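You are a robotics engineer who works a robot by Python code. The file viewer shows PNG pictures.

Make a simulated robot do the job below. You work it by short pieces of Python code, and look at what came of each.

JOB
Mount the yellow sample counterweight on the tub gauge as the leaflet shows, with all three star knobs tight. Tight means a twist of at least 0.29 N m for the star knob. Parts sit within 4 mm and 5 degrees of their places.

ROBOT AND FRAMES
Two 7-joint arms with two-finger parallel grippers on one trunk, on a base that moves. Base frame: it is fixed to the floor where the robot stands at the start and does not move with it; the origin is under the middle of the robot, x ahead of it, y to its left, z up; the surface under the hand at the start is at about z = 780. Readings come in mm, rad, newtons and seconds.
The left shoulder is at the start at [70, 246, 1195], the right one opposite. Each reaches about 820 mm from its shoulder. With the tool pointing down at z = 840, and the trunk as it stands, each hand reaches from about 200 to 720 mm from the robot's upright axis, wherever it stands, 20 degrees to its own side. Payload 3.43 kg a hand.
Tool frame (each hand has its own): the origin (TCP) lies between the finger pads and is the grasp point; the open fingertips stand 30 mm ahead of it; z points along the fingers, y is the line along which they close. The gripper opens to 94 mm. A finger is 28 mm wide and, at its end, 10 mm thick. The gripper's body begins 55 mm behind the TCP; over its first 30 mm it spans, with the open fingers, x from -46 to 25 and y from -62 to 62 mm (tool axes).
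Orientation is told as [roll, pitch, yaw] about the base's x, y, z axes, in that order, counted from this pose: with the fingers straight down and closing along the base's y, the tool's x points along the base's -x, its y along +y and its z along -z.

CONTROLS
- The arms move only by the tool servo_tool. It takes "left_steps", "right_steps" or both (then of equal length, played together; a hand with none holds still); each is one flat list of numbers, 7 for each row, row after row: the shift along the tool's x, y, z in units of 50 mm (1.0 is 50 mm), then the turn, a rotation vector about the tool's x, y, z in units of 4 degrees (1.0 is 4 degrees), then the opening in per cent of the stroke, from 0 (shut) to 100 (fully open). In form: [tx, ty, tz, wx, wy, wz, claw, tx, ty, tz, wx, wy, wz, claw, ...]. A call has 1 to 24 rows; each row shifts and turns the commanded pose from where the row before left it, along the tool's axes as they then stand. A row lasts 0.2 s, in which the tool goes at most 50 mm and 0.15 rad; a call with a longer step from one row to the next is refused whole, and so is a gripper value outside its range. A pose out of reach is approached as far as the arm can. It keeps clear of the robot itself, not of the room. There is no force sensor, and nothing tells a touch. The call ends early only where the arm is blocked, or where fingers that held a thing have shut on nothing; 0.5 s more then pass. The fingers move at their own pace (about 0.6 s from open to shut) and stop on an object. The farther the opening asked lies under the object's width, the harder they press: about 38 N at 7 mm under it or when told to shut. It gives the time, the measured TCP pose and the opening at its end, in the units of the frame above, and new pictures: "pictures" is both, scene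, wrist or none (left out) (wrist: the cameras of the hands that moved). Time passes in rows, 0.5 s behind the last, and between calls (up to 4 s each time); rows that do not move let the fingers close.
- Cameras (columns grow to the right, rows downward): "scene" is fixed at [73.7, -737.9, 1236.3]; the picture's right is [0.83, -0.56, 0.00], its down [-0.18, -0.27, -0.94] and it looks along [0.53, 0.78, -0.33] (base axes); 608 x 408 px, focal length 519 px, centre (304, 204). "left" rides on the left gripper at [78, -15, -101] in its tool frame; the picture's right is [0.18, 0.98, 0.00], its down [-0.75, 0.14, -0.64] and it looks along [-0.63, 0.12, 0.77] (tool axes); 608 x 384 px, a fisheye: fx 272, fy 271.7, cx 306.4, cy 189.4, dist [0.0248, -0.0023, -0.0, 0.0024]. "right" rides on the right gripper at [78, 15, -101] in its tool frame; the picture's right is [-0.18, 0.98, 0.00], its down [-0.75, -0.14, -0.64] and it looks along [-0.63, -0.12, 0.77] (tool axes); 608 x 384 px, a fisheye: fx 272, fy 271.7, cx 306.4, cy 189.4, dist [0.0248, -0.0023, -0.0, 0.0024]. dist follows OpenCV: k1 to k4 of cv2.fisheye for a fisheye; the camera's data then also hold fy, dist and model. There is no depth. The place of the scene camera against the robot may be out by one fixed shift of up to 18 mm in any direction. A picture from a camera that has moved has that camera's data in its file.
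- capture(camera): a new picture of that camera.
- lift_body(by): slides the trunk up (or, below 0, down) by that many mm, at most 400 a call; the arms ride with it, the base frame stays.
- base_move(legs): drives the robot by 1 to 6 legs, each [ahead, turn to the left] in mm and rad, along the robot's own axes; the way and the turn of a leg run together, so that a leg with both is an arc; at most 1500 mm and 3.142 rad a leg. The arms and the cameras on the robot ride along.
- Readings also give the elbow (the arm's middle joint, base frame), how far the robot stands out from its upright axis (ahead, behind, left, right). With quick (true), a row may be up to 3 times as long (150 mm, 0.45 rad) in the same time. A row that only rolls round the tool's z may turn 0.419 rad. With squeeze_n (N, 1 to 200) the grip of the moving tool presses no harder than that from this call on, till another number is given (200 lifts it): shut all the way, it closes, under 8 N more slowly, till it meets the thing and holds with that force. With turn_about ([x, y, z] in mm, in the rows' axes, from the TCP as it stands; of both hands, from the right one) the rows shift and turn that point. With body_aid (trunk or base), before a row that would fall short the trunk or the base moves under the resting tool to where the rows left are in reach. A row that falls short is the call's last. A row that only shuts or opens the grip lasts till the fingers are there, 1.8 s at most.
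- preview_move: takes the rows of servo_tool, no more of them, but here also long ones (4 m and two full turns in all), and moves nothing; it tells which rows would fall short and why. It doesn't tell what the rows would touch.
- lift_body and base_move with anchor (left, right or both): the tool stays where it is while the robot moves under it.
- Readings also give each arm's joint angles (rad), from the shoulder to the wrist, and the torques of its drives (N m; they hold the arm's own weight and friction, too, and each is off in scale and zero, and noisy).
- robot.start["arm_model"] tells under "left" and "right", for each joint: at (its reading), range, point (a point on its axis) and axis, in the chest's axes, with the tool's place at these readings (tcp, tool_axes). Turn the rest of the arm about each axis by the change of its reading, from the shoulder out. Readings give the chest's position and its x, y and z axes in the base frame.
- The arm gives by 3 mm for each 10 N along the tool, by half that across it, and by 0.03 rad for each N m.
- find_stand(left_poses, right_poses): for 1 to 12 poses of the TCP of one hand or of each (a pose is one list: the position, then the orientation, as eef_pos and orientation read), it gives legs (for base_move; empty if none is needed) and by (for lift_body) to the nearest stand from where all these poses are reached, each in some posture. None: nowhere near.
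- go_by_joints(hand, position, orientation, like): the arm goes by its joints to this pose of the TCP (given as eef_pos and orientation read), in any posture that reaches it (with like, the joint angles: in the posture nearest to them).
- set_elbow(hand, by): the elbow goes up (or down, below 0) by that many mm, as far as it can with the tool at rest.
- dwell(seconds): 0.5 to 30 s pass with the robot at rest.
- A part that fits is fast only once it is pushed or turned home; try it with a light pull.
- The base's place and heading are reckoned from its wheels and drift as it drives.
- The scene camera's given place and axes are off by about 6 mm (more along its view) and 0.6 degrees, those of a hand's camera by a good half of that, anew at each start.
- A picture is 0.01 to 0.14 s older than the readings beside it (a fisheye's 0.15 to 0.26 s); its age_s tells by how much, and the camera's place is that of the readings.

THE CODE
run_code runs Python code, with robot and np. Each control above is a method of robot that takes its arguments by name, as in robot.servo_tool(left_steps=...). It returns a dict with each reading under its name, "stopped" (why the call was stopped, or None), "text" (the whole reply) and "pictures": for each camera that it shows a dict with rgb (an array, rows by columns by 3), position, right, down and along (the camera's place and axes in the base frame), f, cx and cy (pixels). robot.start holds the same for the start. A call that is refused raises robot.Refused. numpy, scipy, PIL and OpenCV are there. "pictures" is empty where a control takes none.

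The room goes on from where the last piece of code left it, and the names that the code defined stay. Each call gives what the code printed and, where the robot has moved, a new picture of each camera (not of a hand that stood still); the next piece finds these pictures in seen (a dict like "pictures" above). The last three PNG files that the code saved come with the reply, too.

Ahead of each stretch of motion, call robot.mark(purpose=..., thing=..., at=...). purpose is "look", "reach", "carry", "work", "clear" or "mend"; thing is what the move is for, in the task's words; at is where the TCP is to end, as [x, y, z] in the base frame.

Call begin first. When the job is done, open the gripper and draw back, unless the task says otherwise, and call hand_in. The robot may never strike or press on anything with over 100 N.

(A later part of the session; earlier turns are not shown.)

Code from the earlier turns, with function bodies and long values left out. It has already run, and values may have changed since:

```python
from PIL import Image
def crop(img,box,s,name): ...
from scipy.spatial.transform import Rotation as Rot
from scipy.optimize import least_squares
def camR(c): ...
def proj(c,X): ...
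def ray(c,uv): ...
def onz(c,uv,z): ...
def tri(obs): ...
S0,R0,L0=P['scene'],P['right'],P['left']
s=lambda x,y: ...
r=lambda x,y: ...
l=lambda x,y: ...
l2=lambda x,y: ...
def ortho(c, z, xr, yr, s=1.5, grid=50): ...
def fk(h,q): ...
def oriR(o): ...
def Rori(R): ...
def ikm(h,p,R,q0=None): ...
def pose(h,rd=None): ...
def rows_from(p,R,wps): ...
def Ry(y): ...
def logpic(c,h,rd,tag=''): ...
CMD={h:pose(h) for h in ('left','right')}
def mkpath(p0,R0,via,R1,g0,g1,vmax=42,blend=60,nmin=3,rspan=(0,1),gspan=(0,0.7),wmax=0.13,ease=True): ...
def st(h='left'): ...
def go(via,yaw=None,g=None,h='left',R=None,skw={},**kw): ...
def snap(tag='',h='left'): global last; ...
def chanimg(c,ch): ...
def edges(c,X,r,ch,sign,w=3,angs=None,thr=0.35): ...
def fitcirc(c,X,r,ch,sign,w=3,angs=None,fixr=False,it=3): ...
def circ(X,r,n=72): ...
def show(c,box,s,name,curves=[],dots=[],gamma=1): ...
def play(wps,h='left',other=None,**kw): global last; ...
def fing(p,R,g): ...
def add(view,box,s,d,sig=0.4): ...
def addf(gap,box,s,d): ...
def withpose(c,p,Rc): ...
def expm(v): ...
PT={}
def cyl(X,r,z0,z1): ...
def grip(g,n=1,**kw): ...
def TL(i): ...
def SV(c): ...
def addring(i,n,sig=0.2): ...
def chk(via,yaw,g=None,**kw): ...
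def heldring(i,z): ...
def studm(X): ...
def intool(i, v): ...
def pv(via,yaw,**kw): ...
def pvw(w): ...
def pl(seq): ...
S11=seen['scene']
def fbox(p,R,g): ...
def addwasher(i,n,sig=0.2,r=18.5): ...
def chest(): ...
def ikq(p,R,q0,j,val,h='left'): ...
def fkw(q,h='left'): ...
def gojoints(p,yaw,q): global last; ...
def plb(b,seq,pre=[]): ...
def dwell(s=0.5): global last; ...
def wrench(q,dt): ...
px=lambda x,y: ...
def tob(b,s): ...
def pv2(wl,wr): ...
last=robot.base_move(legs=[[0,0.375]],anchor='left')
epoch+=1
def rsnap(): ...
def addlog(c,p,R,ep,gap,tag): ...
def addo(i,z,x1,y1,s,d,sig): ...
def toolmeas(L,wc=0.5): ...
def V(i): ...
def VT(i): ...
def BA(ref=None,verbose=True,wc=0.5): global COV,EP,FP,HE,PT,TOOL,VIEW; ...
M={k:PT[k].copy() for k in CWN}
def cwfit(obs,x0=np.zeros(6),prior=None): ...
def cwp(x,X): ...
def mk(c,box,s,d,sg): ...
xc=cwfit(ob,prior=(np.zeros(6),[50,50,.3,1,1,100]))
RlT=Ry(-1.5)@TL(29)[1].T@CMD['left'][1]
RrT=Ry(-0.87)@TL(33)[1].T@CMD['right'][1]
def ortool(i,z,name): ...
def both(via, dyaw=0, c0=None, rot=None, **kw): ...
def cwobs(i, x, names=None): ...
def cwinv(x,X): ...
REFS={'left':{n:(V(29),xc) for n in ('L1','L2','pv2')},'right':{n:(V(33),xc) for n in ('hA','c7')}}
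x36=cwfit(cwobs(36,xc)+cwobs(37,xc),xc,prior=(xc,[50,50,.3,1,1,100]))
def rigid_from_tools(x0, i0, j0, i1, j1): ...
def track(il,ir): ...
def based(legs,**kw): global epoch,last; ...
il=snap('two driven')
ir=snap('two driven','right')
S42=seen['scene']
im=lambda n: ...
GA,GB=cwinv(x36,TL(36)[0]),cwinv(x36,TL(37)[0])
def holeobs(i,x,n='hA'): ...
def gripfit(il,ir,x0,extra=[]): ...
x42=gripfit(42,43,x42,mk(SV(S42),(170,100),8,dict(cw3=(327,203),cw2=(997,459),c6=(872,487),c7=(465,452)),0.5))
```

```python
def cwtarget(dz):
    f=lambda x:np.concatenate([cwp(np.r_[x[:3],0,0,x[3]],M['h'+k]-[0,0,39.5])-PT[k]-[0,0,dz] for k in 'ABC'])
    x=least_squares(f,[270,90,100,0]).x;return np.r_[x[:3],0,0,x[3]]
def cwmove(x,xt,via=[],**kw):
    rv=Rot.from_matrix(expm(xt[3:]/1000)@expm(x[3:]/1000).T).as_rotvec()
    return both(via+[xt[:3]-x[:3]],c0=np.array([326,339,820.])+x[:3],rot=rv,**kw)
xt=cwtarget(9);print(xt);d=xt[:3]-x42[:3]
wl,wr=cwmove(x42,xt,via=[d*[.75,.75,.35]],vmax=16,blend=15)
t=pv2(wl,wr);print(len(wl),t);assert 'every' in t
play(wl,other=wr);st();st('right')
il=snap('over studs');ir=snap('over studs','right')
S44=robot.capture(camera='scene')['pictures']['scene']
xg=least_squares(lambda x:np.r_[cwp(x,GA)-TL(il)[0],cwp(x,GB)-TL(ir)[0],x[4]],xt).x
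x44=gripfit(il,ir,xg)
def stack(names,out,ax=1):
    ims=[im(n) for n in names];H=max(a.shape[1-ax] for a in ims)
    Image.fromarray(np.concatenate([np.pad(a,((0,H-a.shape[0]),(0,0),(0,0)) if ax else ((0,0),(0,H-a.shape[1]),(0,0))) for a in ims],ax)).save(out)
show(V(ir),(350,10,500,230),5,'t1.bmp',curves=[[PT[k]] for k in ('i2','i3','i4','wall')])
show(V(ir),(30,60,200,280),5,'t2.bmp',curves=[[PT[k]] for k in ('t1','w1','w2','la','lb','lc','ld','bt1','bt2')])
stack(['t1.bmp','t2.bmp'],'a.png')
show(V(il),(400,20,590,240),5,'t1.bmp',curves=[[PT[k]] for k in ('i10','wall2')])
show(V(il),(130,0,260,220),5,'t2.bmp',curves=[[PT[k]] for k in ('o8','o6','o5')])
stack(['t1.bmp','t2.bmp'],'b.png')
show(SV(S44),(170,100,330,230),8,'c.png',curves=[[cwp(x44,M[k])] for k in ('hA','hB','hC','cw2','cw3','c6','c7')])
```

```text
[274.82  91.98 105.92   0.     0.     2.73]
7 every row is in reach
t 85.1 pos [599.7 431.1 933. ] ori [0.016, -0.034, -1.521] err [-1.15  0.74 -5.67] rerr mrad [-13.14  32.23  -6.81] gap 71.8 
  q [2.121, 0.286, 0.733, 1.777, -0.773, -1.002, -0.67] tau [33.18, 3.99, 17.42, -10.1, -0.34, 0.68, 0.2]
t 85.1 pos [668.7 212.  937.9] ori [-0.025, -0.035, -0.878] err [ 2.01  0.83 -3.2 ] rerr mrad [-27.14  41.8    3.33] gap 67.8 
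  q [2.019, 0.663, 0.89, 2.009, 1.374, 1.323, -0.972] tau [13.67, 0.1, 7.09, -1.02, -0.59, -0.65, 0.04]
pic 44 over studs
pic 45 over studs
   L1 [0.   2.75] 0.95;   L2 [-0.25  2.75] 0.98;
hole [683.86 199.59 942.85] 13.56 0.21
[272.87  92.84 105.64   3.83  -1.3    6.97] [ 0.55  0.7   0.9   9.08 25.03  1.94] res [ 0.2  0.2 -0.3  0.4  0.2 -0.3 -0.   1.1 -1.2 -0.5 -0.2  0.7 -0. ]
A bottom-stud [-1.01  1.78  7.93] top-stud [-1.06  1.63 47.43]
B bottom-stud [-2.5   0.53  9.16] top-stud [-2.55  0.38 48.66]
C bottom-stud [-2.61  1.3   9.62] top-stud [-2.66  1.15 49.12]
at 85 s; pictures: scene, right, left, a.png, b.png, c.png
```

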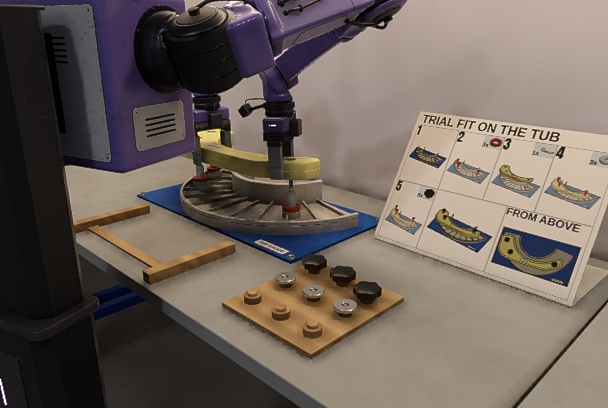

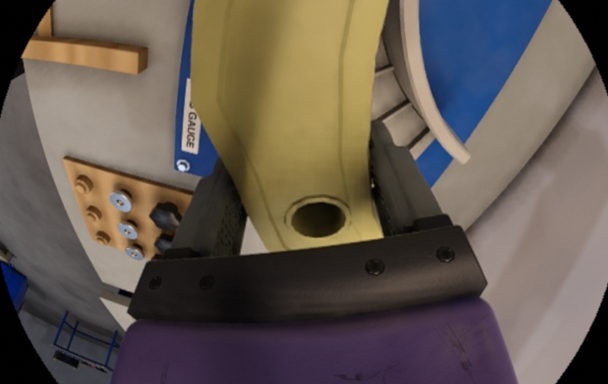

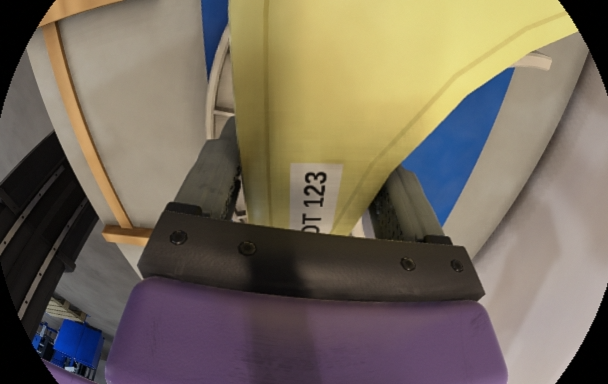

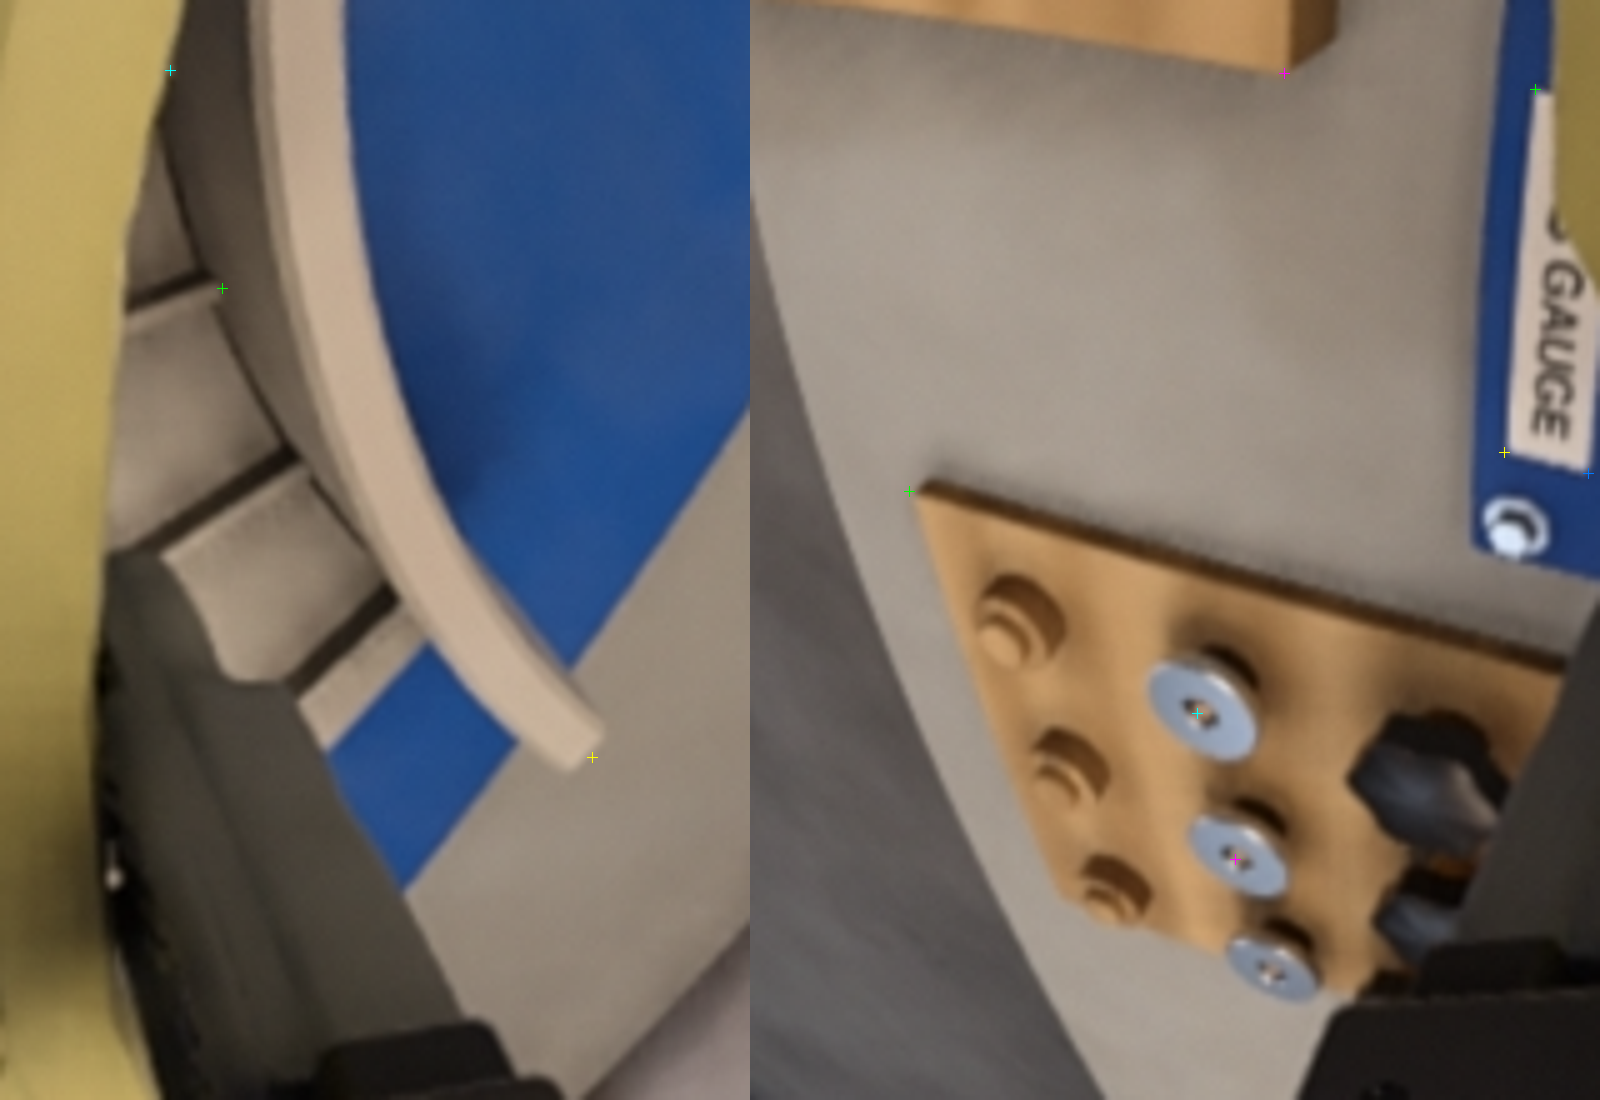

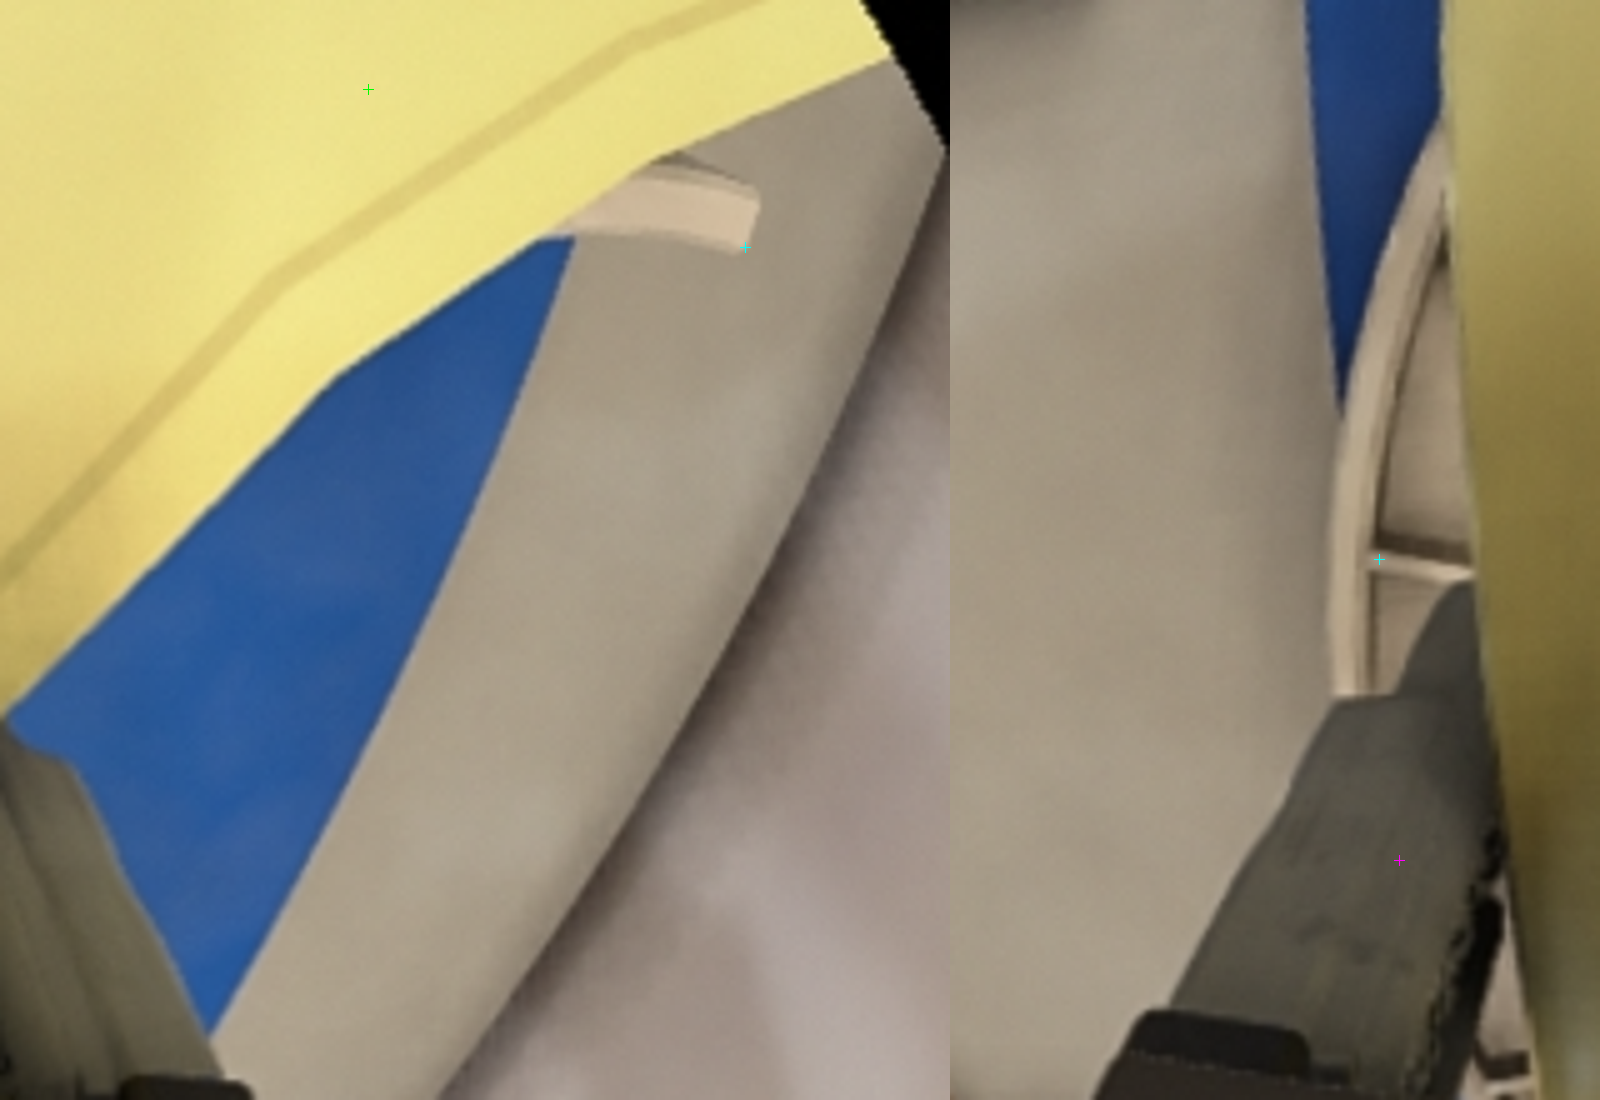

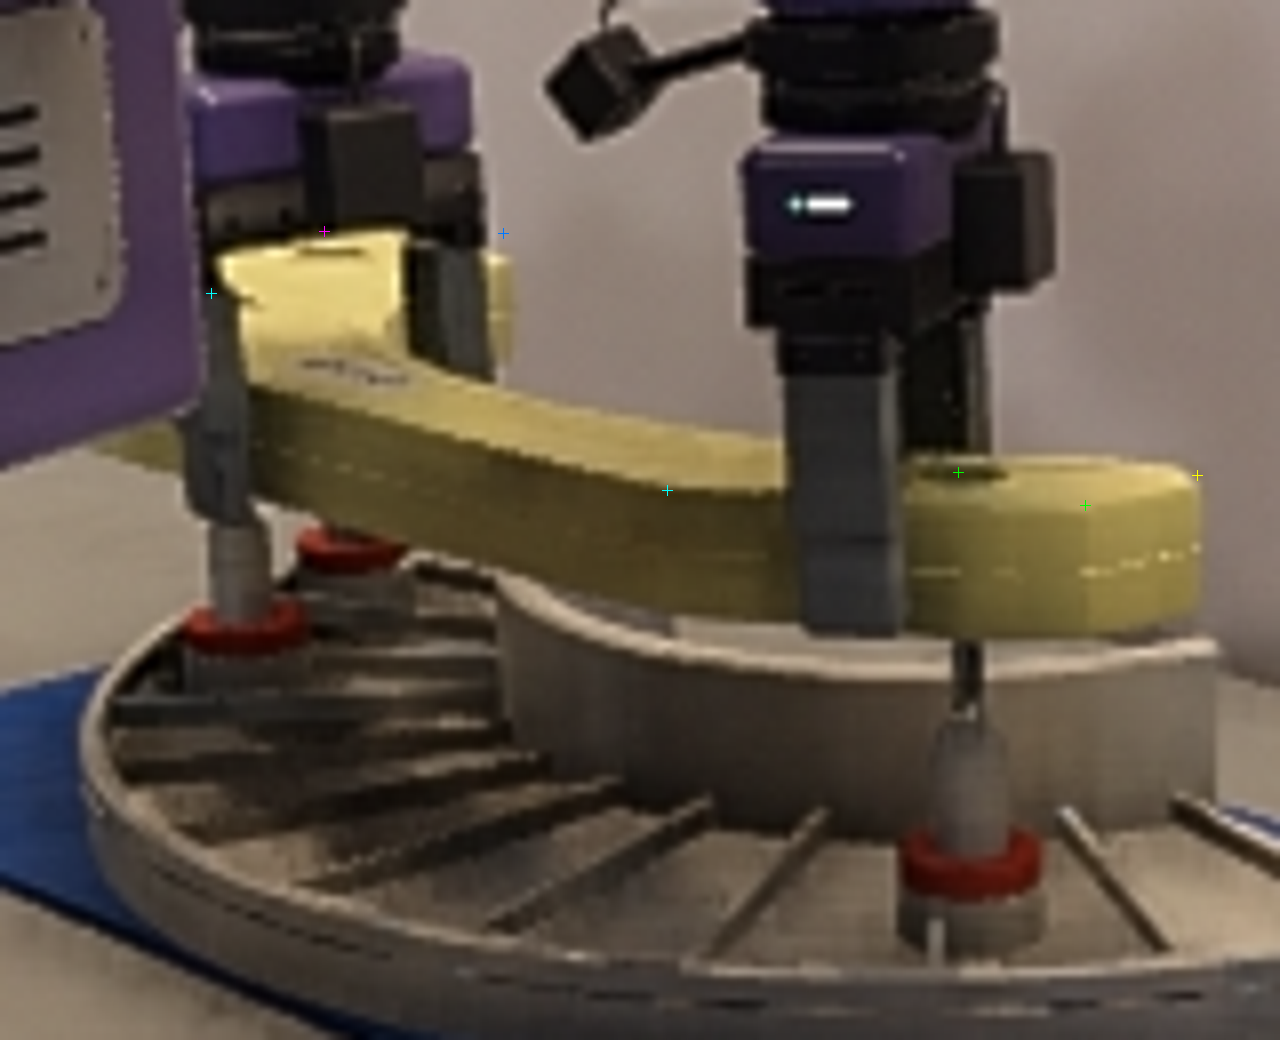

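```python
add(45,(350,10),5,dict(i2=(225,284),wall=(588,757,.8)),0.5)
add(45,(30-150,60),5,dict(t1=(915,497),w1=(1202,712),w2=(1239,858),w3=(1271,971),la=(1506,452),lb=(1588,472),lc=(1535,92),bt1=(1286,74)),0.4)
add(44,(400,20),5,dict(wall2=(745,255)),0.5);add(44,(130-190,0),5,dict(o6=(1370,561)),0.5)
BA(verbose=['A','B','C'])
xg=x44.copy();xg[4]=20
x44=gripfit(44,45,xg,mk(SV(S44),(170,100),8,dict(cw3=(509,256),cw2=(1196,480),c6=(1089,510),hC=(332,251),hA=(963,472)),0.5))
print(np.hypot(*(cwp(x44,M['pv1'])[:2]-[808,402])))
W=np.array([PT['i%d'%k][:2] for k in range(2,11)]);o=least_squares(lambda p:np.hypot(*(W-p[:2]).T)-p[2],[808,402,160]);GC=o.x;print(GC)
p_,R_=TL(44);print([np.hypot(*((p_+R_@[x,71.8/2+16,0])[:2]-GC[:2]))-GC[2] for x in (-14,14)])
p_,R_=TL(45);print([np.hypot(*((p_+R_@[x,68/2+16,0])[:2]-GC[:2]))-GC[2] for x in (-14,14)])
```

```text
chi2 325.4 n 454 HE [  78.53  -16.75 -104.32] [-0.53  8.24 -0.4  -0.32  0.61  0.42] R [ 78.73  15.52 -98.43] [-3.31  2.5   0.26] EP {0: array([ 0.6 , -1.82, -8.08]), 1: array([  0.12,  -0.52, -14.28]), 2: array([ 2.65, -0.77, -2.77]), 3: array([ 2.31, -2.16,  5.11])}
0 [ 0.37 -0.17  0.82  0.13 -0.96 -0.07] rms 0.46 [('i9', [-0.3, 2.0])]
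43 [ 0.06 -0.49 -0.2  -0.04 -0.42  0.14] rms 0.23 []
44 [ 0.06  0.27 -0.38 -0.08  0.17  0.65] rms 0.3 []
45 [-0.06 -0.02  0.29 -0.65  0.18 -0.97] rms 0.36 []
A [684.36 198.69 896.26] [0.49 0.54 0.55]
B [613.66 547.56 896.27] [0.62 0.5  0.56]
C [690.62 622.87 896.22] [0.7  0.52 0.57]
   L1 [-0.25  0.75] 0.96;   L2 [-0.5   0.75] 0.98;
hole [684.63 198.21 941.85] 13.79 0.2
[272.87  91.99 104.34 -11.41  29.28   5.74] [0.35 0.42 0.69 2.28 8.01 1.65] res [ 0.4  0.5  0.1  0.3  0.  -0.4 -0.2 -0.   0.8  0.2 -0.5 -1.1 -0.7 -0.1 -0.7  0.3  0.   0.6 -1.8 -0.4 -0.7  0.3  0.3]
A bottom-stud [-1.86  0.68  7.56] top-stud [-0.7   1.13 47.04]
B bottom-stud [-2.64 -0.34  5.64] top-stud [-1.49  0.11 45.12]
C bottom-stud [-2.76  0.29  2.59] top-stud [-1.6   0.74 42.07]
194.34260212490386
[803.88 394.92 152.83]
[np.float64(1.6473386328872834), np.float64(9.895111646578016)]
[np.float64(31.023855748488558), np.float64(22.546302842398404)]
at 85 s; pictures: none, as the robot has not moved
```

```python
ct=withpose(L0,HE[0],HE[1].T)
for nm,uv in dict(tipin=(1126,485),tipout=(1195,510),lowtop=(1243,615),step=(1290,635),up=(1425,925),l_tipout=(515,412),l_lowtop=(480,495),l_step=(425,505),l_up=(292,782)).items():
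    d=ray(ct,np.array(uv)/4.5+[120,30])[0]
    print(nm,[ct['position']+d*(x-ct['position'][0])/d[0] for x in (14,15.5)])
ws=[np.r_[GC[:2],861.5]]
show(V(13),(30,110,280,260),5,'a.png',curves=[circ(ws[0],152.8,200),circ(ws[0],140,200)],gamma=.9)
show(S11,(275,270,355,345),14,'b.png',gamma=.6)
```

```text
tipin [array([14.  , 32.28, 29.39]), array([15.5 , 31.14, 26.28])]
tipout [array([14.  , 41.  , 26.32]), array([15.5 , 39.66, 23.28])]
lowtop [array([14.  , 40.9 ,  3.17]), array([15.5 , 39.56,  0.67])]
step [array([14.  , 46.11,  0.84]), array([15.5 , 44.65, -1.61])]
up [array([ 14.  ,  46.6 , -41.34]), array([ 15.5 ,  45.13, -42.8 ])]
l_tipout [array([ 14.  , -42.28,  22.15]), array([ 15.5 , -41.69,  19.21])]
l_lowtop [array([ 14.  , -41.6 ,   2.69]), array([ 15.5 , -41.02,   0.2 ])]
l_step [array([ 14.  , -46.53,  -0.62]), array([ 15.5 , -45.84,  -3.03])]
l_up [array([ 14.  , -45.95, -41.45]), array([ 15.5 , -45.27, -42.92])]
at 85 s; pictures: a.png, b.png
```

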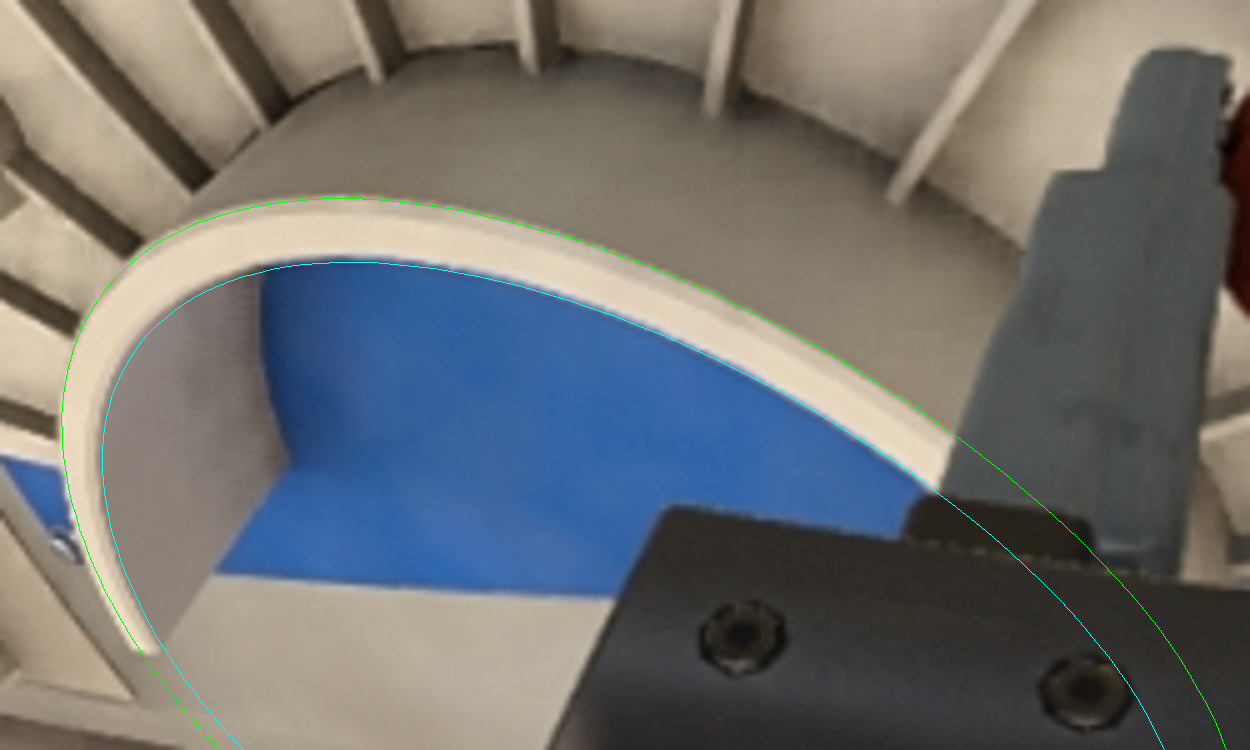

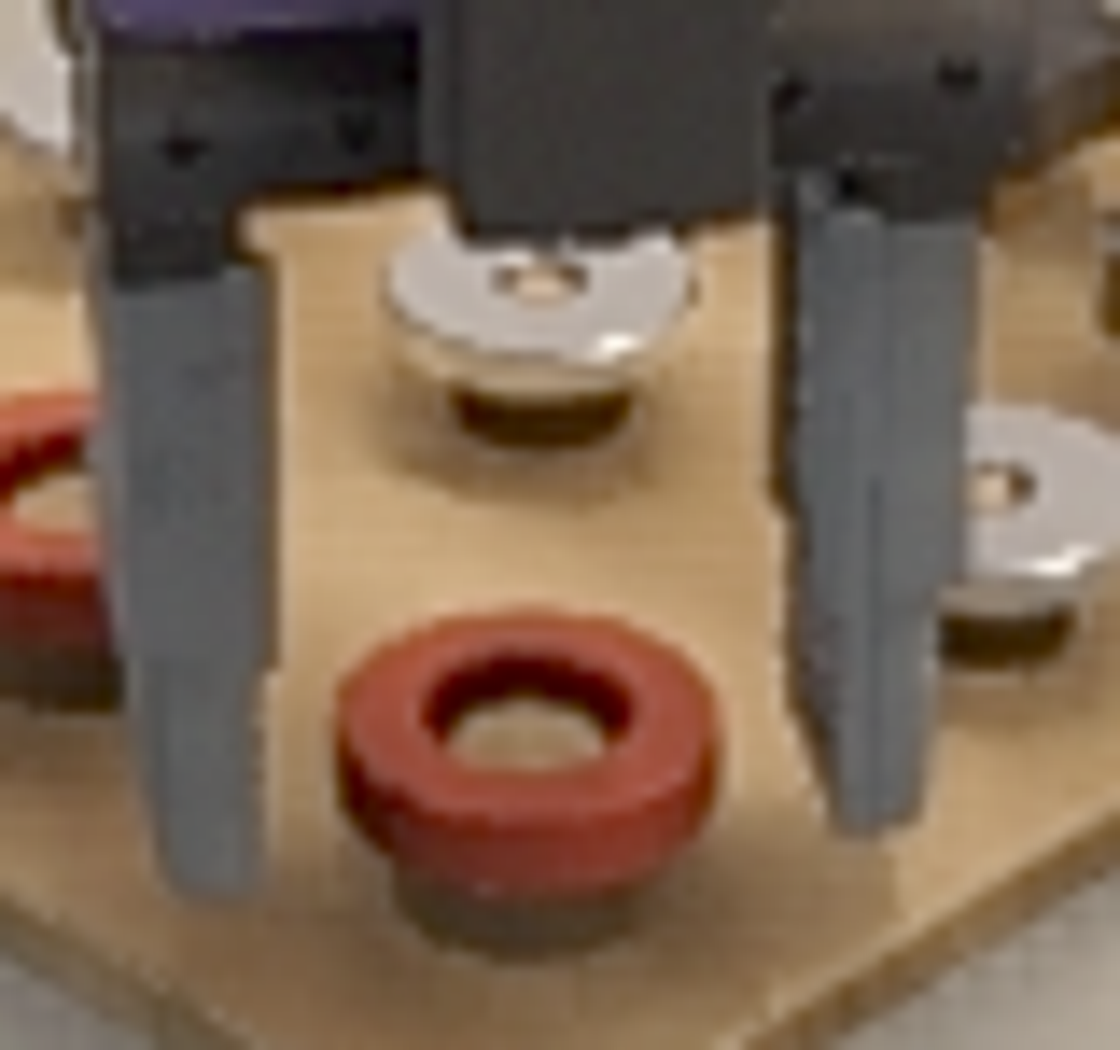

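```python
c0=np.array([326,339,820.])+x44[:3]
wl,wr=both([[1.7,-0.3,-4],[1.7,-0.3,-22]],c0=c0,rot=[0.008,-0.012,-0.002],vmax=8,blend=2)
play(wl,other=wr);st();st('right')
il=snap('on tips');ir=snap('on tips','right')
def quickfit(il,ir,roll):
    xg=least_squares(lambda x:np.r_[cwp(x,GA)-TL(il)[0],cwp(x,GB)-TL(ir)[0],x[4]-roll],xt).x
    return gripfit(il,ir,xg)
x46=quickfit(il,ir,22)
S46=robot.capture(camera='scene')['pictures']['scene']
show(SV(S46),(170,100,330,230),8,'c.png',curves=[[cwp(x46,M[k])] for k in ('hA','hB','hC','cw2','cw3','c6','c7')])
```

```text
t 87.0 pos [601.3 430.7 913. ] ori [0.036, -0.021, -1.527] err [-1.07  0.76 -3.68] rerr mrad [ -6.98  25.   -10.1 ] gap 71.9 
  q [2.058, 0.284, 0.742, 1.768, -0.883, -0.972, -0.62] tau [32.66, 3.58, 18.86, -9.06, -0.18, 0.88, 0.15]
t 87.0 pos [669.5 211.1 916.8] ori [-0.016, -0.034, -0.88] err [ 1.74  0.5  -1.35] rerr mrad [-28.58  47.53   3.71] gap 67.8 
  q [1.97, 0.653, 0.871, 1.995, 1.335, 1.271, -0.932] tau [14.45, -0.33, 7.65, -1.3, -0.58, -0.96, 0.25]
pic 46 on tips
pic 47 on tips
   L1 [-0.5   3.25] 0.96;   L2 [-0.75  3.25] 0.97;
hole [684.95 197.92 921.11] 13.59 0.15
[274.72  92.19  83.83  -5.27  16.34   0.62] [ 0.56  0.69  0.91  9.06 25.17  1.94] res [ 0.4  0.3 -0.4  0.6  0.2 -0.5 -0.1  0.9 -1.6 -0.7  0.   1.1 -0.2]
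A bottom-stud [ -0.92   0.57 -13.29] top-stud [-0.28  0.78 26.21]
B bottom-stud [  0.09  -0.08 -13.99] top-stud [ 0.74  0.13 25.5 ]
C bottom-stud [  0.4    0.17 -15.59] top-stud [ 1.04  0.38 23.91]
at 87 s; pictures: scene, right, left, c.png
```

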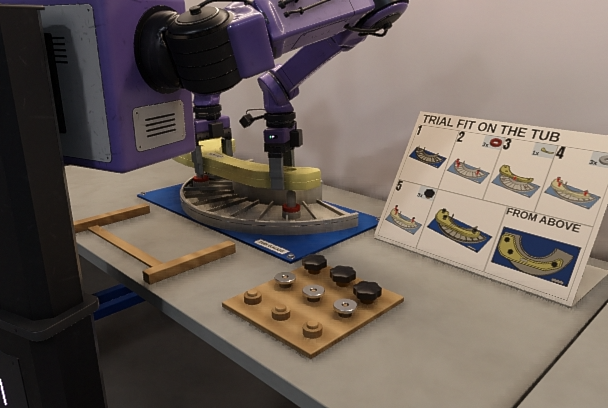

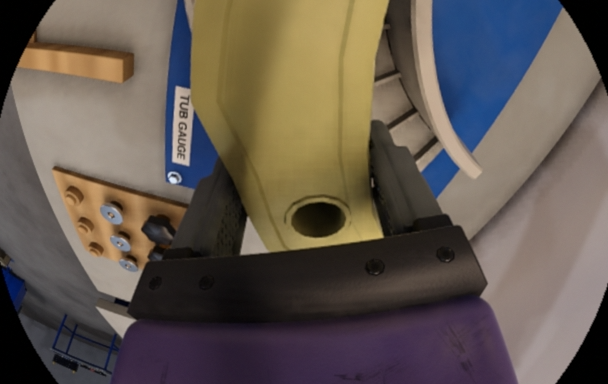

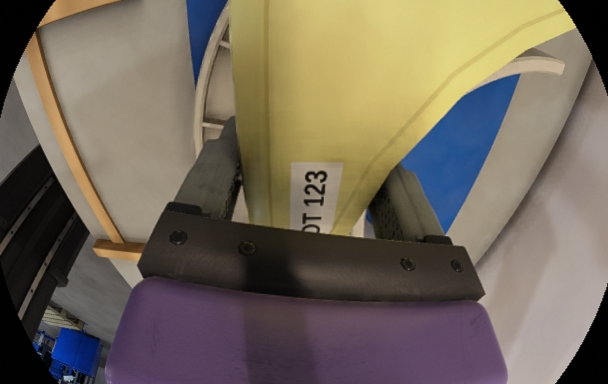

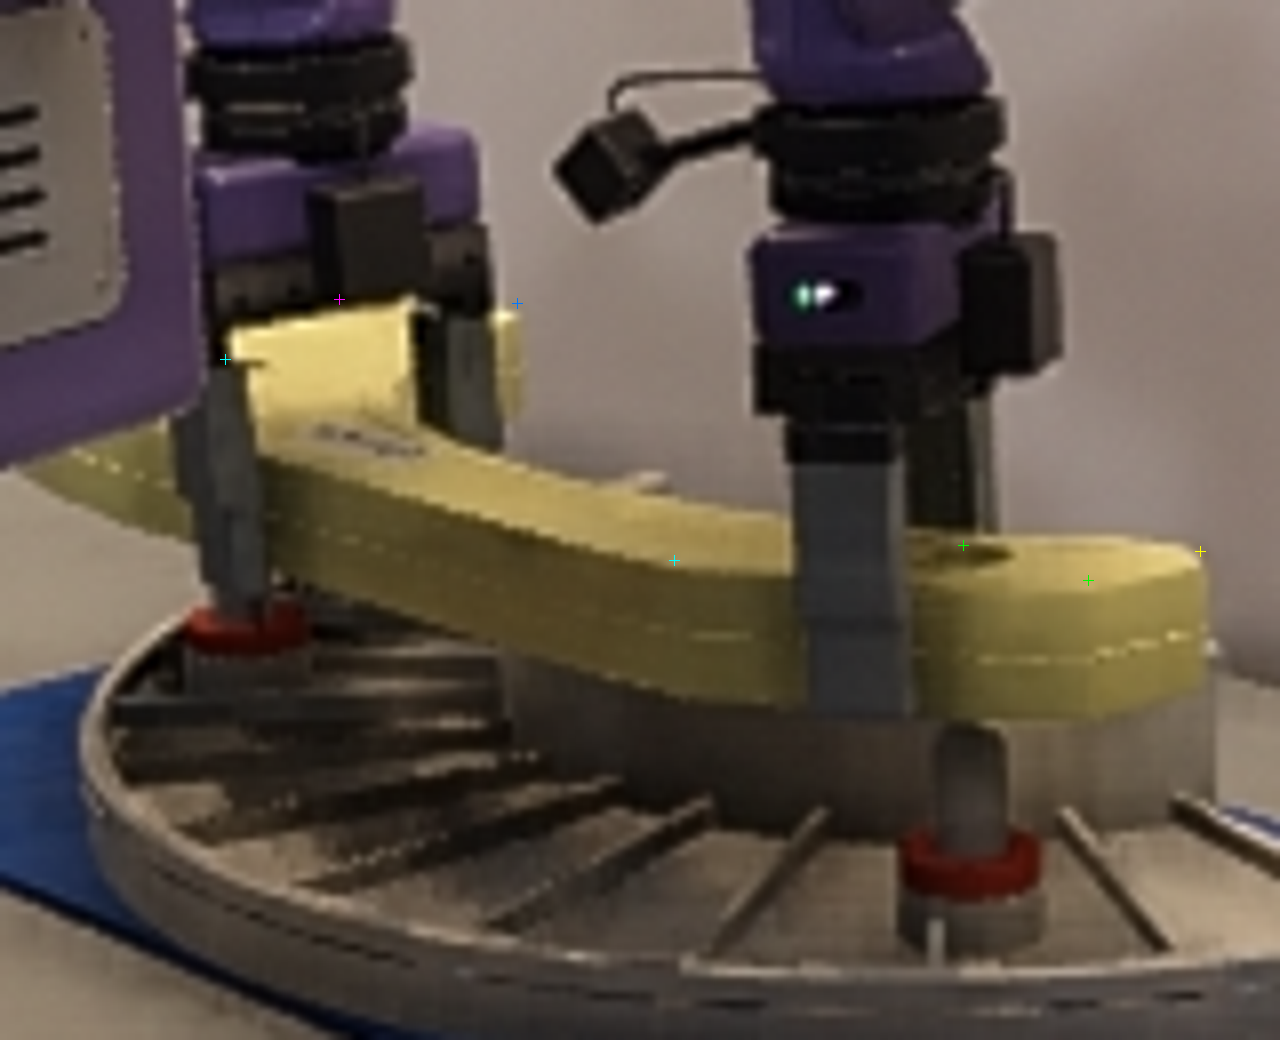

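```python
wl,wr=both([[0.3,-0.2,-51]],vmax=9)
play(wl,other=wr);st();st('right');print(last['chest axes'])
il=snap('seated');ir=snap('seated','right')
S48=robot.capture(camera='scene')['pictures']['scene']
xs=cwtarget(834.5-896.25)
show(SV(S48),(170,120,330,240),8,'c.png',curves=[[cwp(xs,M[k])] for k in ('hA','hB','hC','cw2','cw3','c6','c7')])
show(V(ir),(230,130,410,280),6,'a.png',curves=[circ(cwp(xs,M['hA']),13.5),circ(PT['A'],4)])
print(cwp(xs,GA),cwp(xs,GB));cwobs(il,xs)
```

```text
t 89.4 pos [599.5 428.2 866.2] ori [0.055, -0.018, -1.525] err [-3.17 -1.54  0.52] rerr mrad [-3.07  6.17 -7.75] gap 71.8 
  q [1.963, 0.234, 0.693, 1.724, -0.998, -0.857, -0.6] tau [28.21, 1.5, 16.43, -5.96, 0.14, 0.56, -0.04]
t 89.4 pos [668.6 211.  868.3] ori [0.01, -0.047, -0.88] err [0.54 0.6  1.15] rerr mrad [-22.12  19.2    4.51] gap 67.8 
  q [1.866, 0.614, 0.838, 1.953, 1.246, 1.173, -0.843] tau [10.89, -0.46, 5.48, -0.09, -0.41, -1.26, 0.26]
[[0.8869, 0.4619, -0.0025], [-0.4619, 0.8869, -0.001], [0.0018, 0.002, 1.0]]
pic 48 seated
pic 49 seated
[600.51 432.16 861.6 ] [668.87 210.68 868.86]
   L1 [-0.75 -1.25] 0.96;   L2 [-0.75 -1.25] 0.99;
at 89 s; pictures: scene, right, left, c.png, a.png
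```

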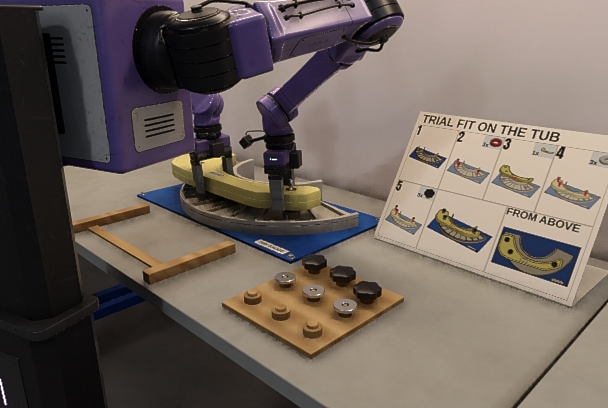

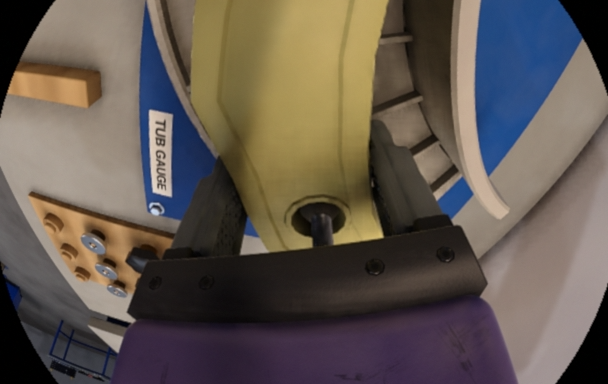

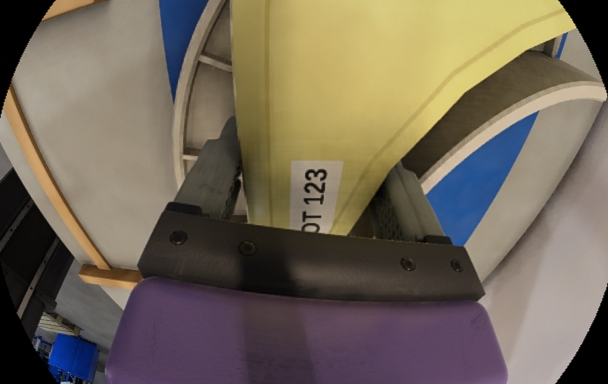

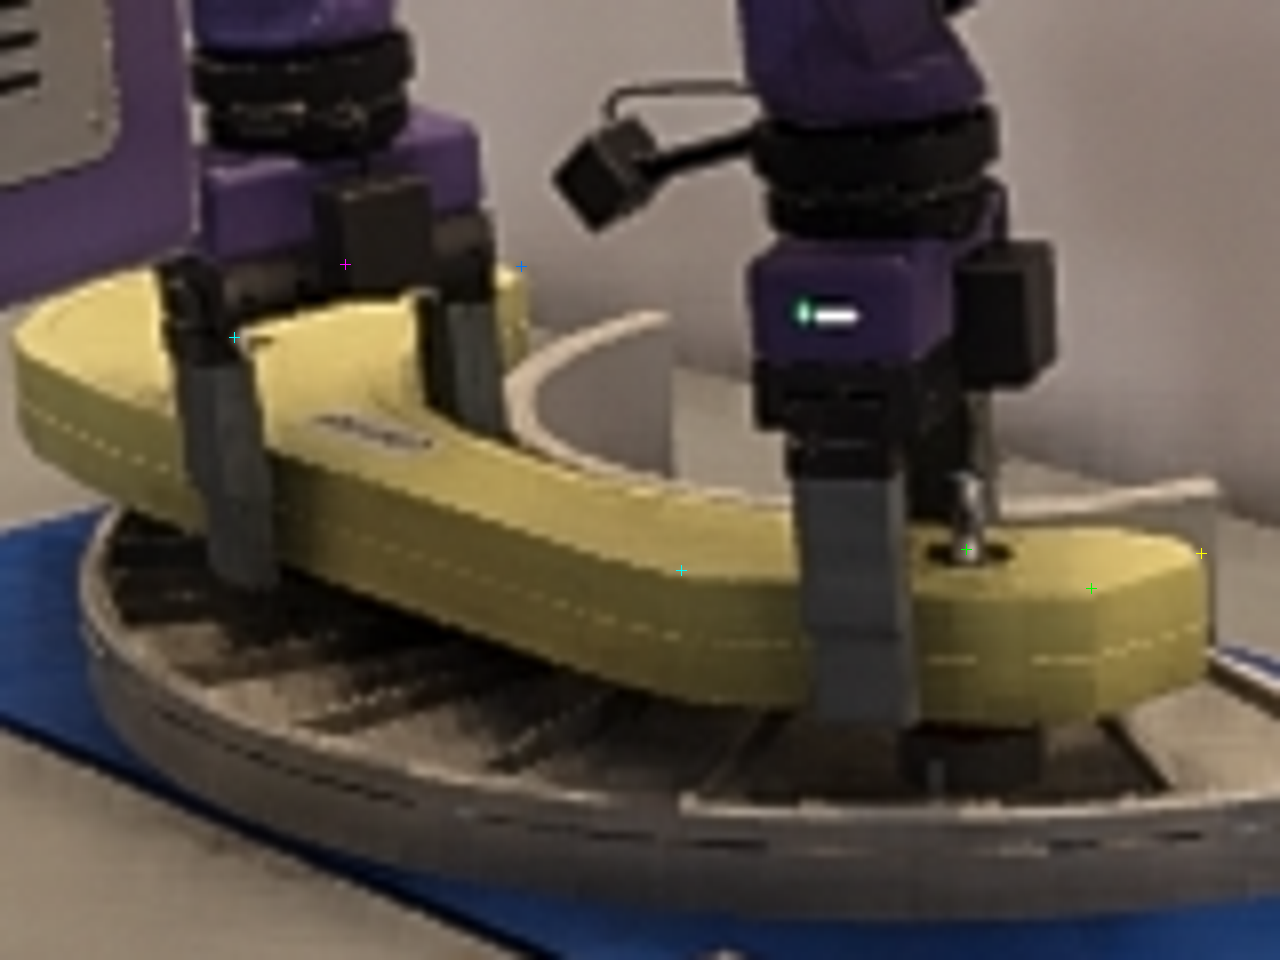

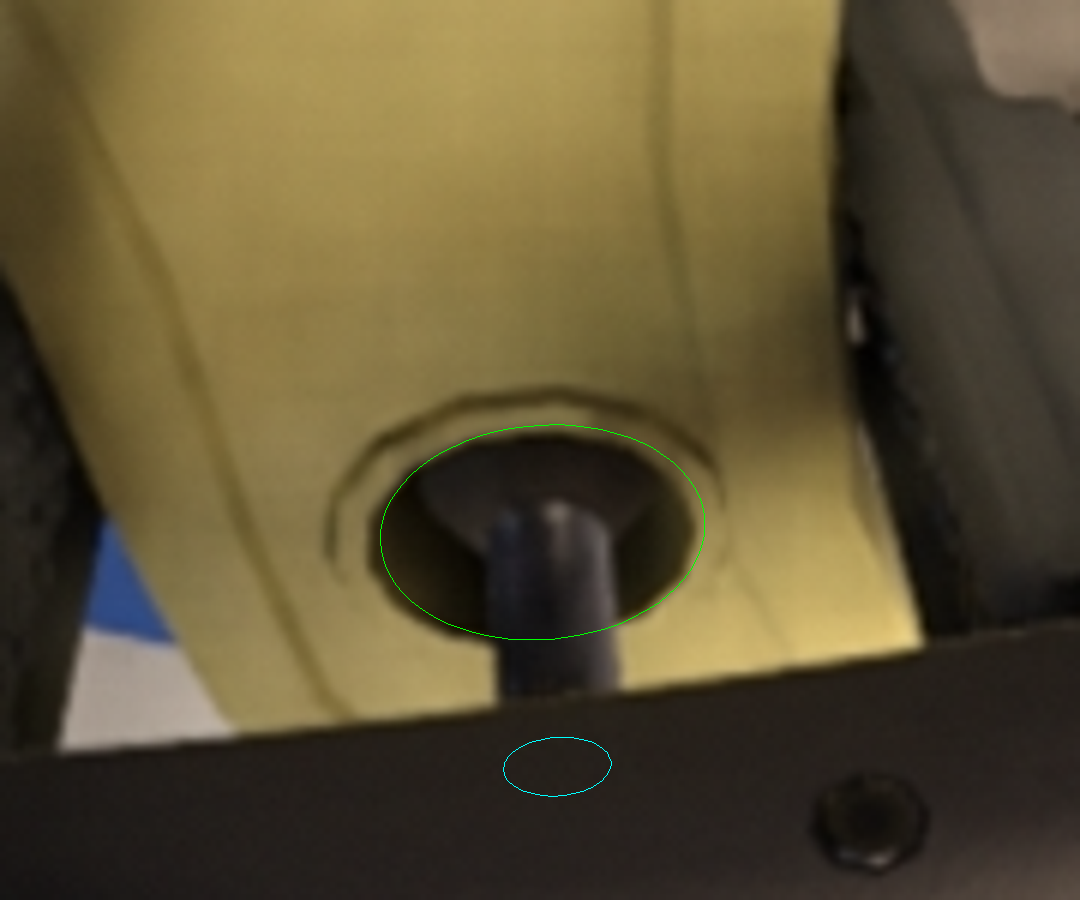

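```python
a,Ra=CMD['left'];b,Rb_=CMD['right']
play([(a+[-1,-.5,-1.5],Ra,0),(a+[-2,-1,-3],Ra,0)],other=[(b,Rb_,0),(b,Rb_,0)]);st();print(last['chest axes'])
robot.mark(purpose='clear',thing='yellow sample counterweight',at=[599,428,950])
play([(a+[-3.5,-1.5,-1],Ra,86),(a+[-3.5,-1.5,1],Ra,86),(a+[-3.5,-1.5,4],Ra,86)],other=[(b,Rb_,90),(b+[0,0,1],Rb_,90),(b+[0,0,4],Rb_,90)]);st();st('right');print(last['chest axes'])
il=snap('cw let go');ir=snap('cw let go','right')
print(cwobs(il,xs) and '');holeobs(ir,xs);print(cwp(xs,M['hA']))
```

```text
t 90.7 pos [599.7 428.9 865.5] ori [0.054, -0.017, -1.524] err [-0.97  0.16  2.82] rerr mrad [-2.12  7.22 -6.76] gap 71.7 
  q [1.965, 0.232, 0.693, 1.724, -0.995, -0.859, -0.599] tau [23.76, 0.62, 14.15, -2.63, 0.57, 0.73, 0.04]
[[0.887, 0.4618, -0.0023], [-0.4618, 0.887, -0.0008], [0.0016, 0.0018, 1.0]]
t 91.7 pos [595.  426.1 866.2] ori [0.05, -0.022, -1.522] err [-4.17 -2.14 -3.48] rerr mrad [-7.33 10.95 -4.86] gap 80.6 
  q [1.984, 0.215, 0.665, 1.733, -0.962, -0.826, -0.627] tau [16.48, 1.19, 6.13, -2.81, 0.25, 0.0, 0.12]
t 91.7 pos [666.6 208.2 870.2] ori [0.017, -0.04, -0.881] err [-1.46 -2.2  -0.95] rerr mrad [-12.27  18.25   3.9 ] gap 84.1 
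  q [1.866, 0.62, 0.834, 1.96, 1.236, 1.164, -0.833] tau [14.51, 0.57, 6.72, -0.21, -0.07, -0.11, 0.01]
[[0.8869, 0.4619, 0.0002], [-0.4619, 0.8869, 0.0002], [-0.0001, -0.0002, 1.0]]
pic 50 cw let go
pic 51 cw let go
   L1 [-2.  -0.5] 0.96;   L2 [-2.25 -0.5 ] 0.98;

hole [684.21 195.71 873.99] 13.91 0.08
[684.29 199.09 873.99]
at 92 s; pictures: scene, right, left
```

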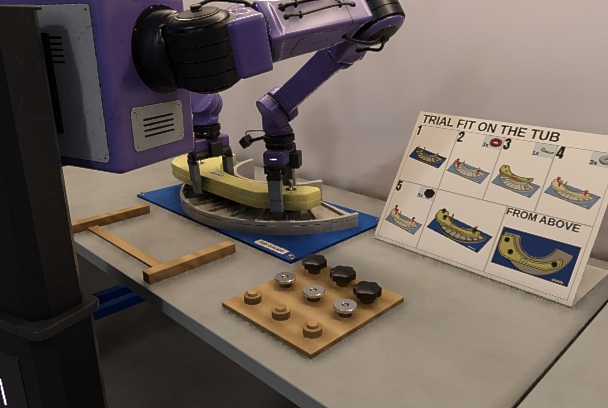

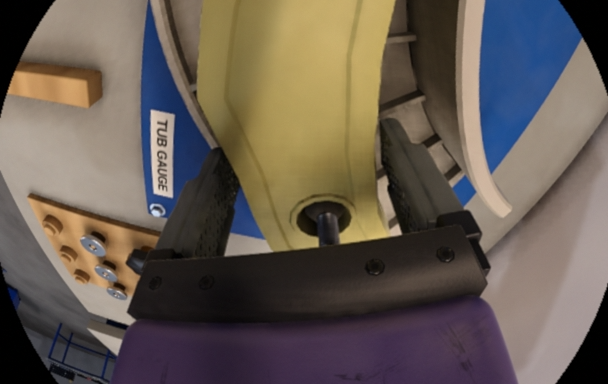

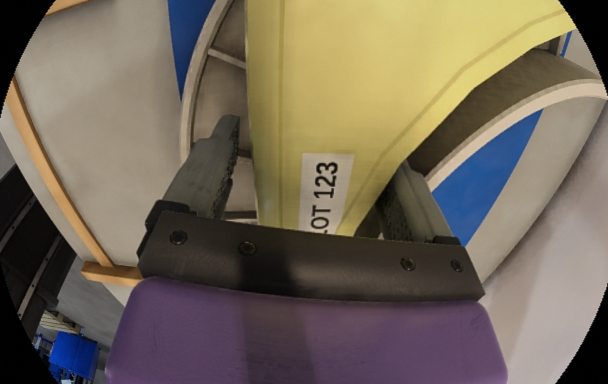

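```python
for h in CMD: CMD[h]=pose(h)
a,Ra=CMD['left'];b,Rb_=CMD['right'];cp,cR=chest()
park=cp*[1,1,0]+cR@[330,-450,0]+[0,0,1050]
wr=[(b+[1.5,1.5,8],Rb_,90)]+mkpath(b+[1.5,1.5,8],Rb_,[b+[1.5,1.5,125],park],Ry(-0.88),90,100,vmax=48,blend=50,gspan=(0.2,0.8))
wl=[(a+[3.5,0.3,8],Ra,86)]+mkpath(a+[3.5,0.3,8],Ra,[a+[3.5,0.3,115]],Ry(-0.75),86,70,nmin=len(wr)-1,rspan=(0.48,1),gspan=(0.6,1),wmax=0.149)
n=max(len(wl),len(wr));print(len(wl),len(wr));wr+= [wr[-1]]*(n-len(wr))
t=pv2(wl,wr);print(t);assert 'every' in t
print([round(x[0][2]) for x in wl],[x[0].round() for x in wr[:5]])
play(wl,other=wr);st();st('right')
snap('cw from above')
robot.mark(purpose='reach',thing='washer',at=[521,-121,832])
based([[-100,0],[-25,-1.18]])
snap('tray again')
```

```text
14 12
every row is in reach
[874, 877, 884, 894, 904, 914, 924, 933, 943, 953, 963, 973, 979, 981] [array([668., 210., 878.]), array([668., 210., 893.]), array([668., 210., 928.]), array([669., 204., 975.]), array([ 674.,  168., 1002.])]
t 95.2 pos [598.4 426.6 984. ] ori [-0.001, 0.001, -0.753] err [-0.1  0.2  2.8] rerr mrad [-0.05  1.41 -3.  ] gap 66.3 
  q [2.316, 0.164, 0.639, 1.773, -0.494, -1.012, -0.037] tau [15.52, 2.15, 5.95, -4.71, 0.13, -0.01, 0.15]
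t 95.2 pos [ 710.6 -106.4 1051.4] ori [0.0, 0.003, -0.883] err [-1.43 -0.72  1.42] rerr mrad [ 2.32  1.91 -3.  ] gap 94.1 
  q [2.368, 1.95, 1.061, 2.218, 0.517, 2.501, -2.433] tau [4.75, -8.41, 6.78, 1.22, -0.12, -0.19, 0.05]
pic 52 cw from above
None [99.2, 97.3, -0.68] [98.5, 97.1, 1195.3] [[0.7774, -0.629, 0.0002], [0.629, 0.7774, 0.0003], [-0.0003, -0.0001, 1.0]]
t 99.5 pos [ 513.5 -144.8  982.5] ori [0.001, 0.004, -1.915] err [0. 0. 0.] rerr mrad [0. 0. 0.] gap 66.3 
  q [2.316, 0.161, 0.639, 1.77, -0.49, -1.014, -0.038] tau [15.3, 3.05, 5.4, -4.55, 0.19, -0.05, 0.09]
t 99.5 pos [  69.  -460.  1051.8] ori [0.001, 0.002, -2.044] err [0. 0. 0.] rerr mrad [0. 0. 0.] gap 94.1 
  q [2.368, 1.948, 1.063, 2.217, 0.518, 2.501, -2.433] tau [5.28, -7.99, 6.86, 1.15, -0.13, -0.16, 0.03]
pic 53 tray again
at 100 s; pictures: scene, right, left
```

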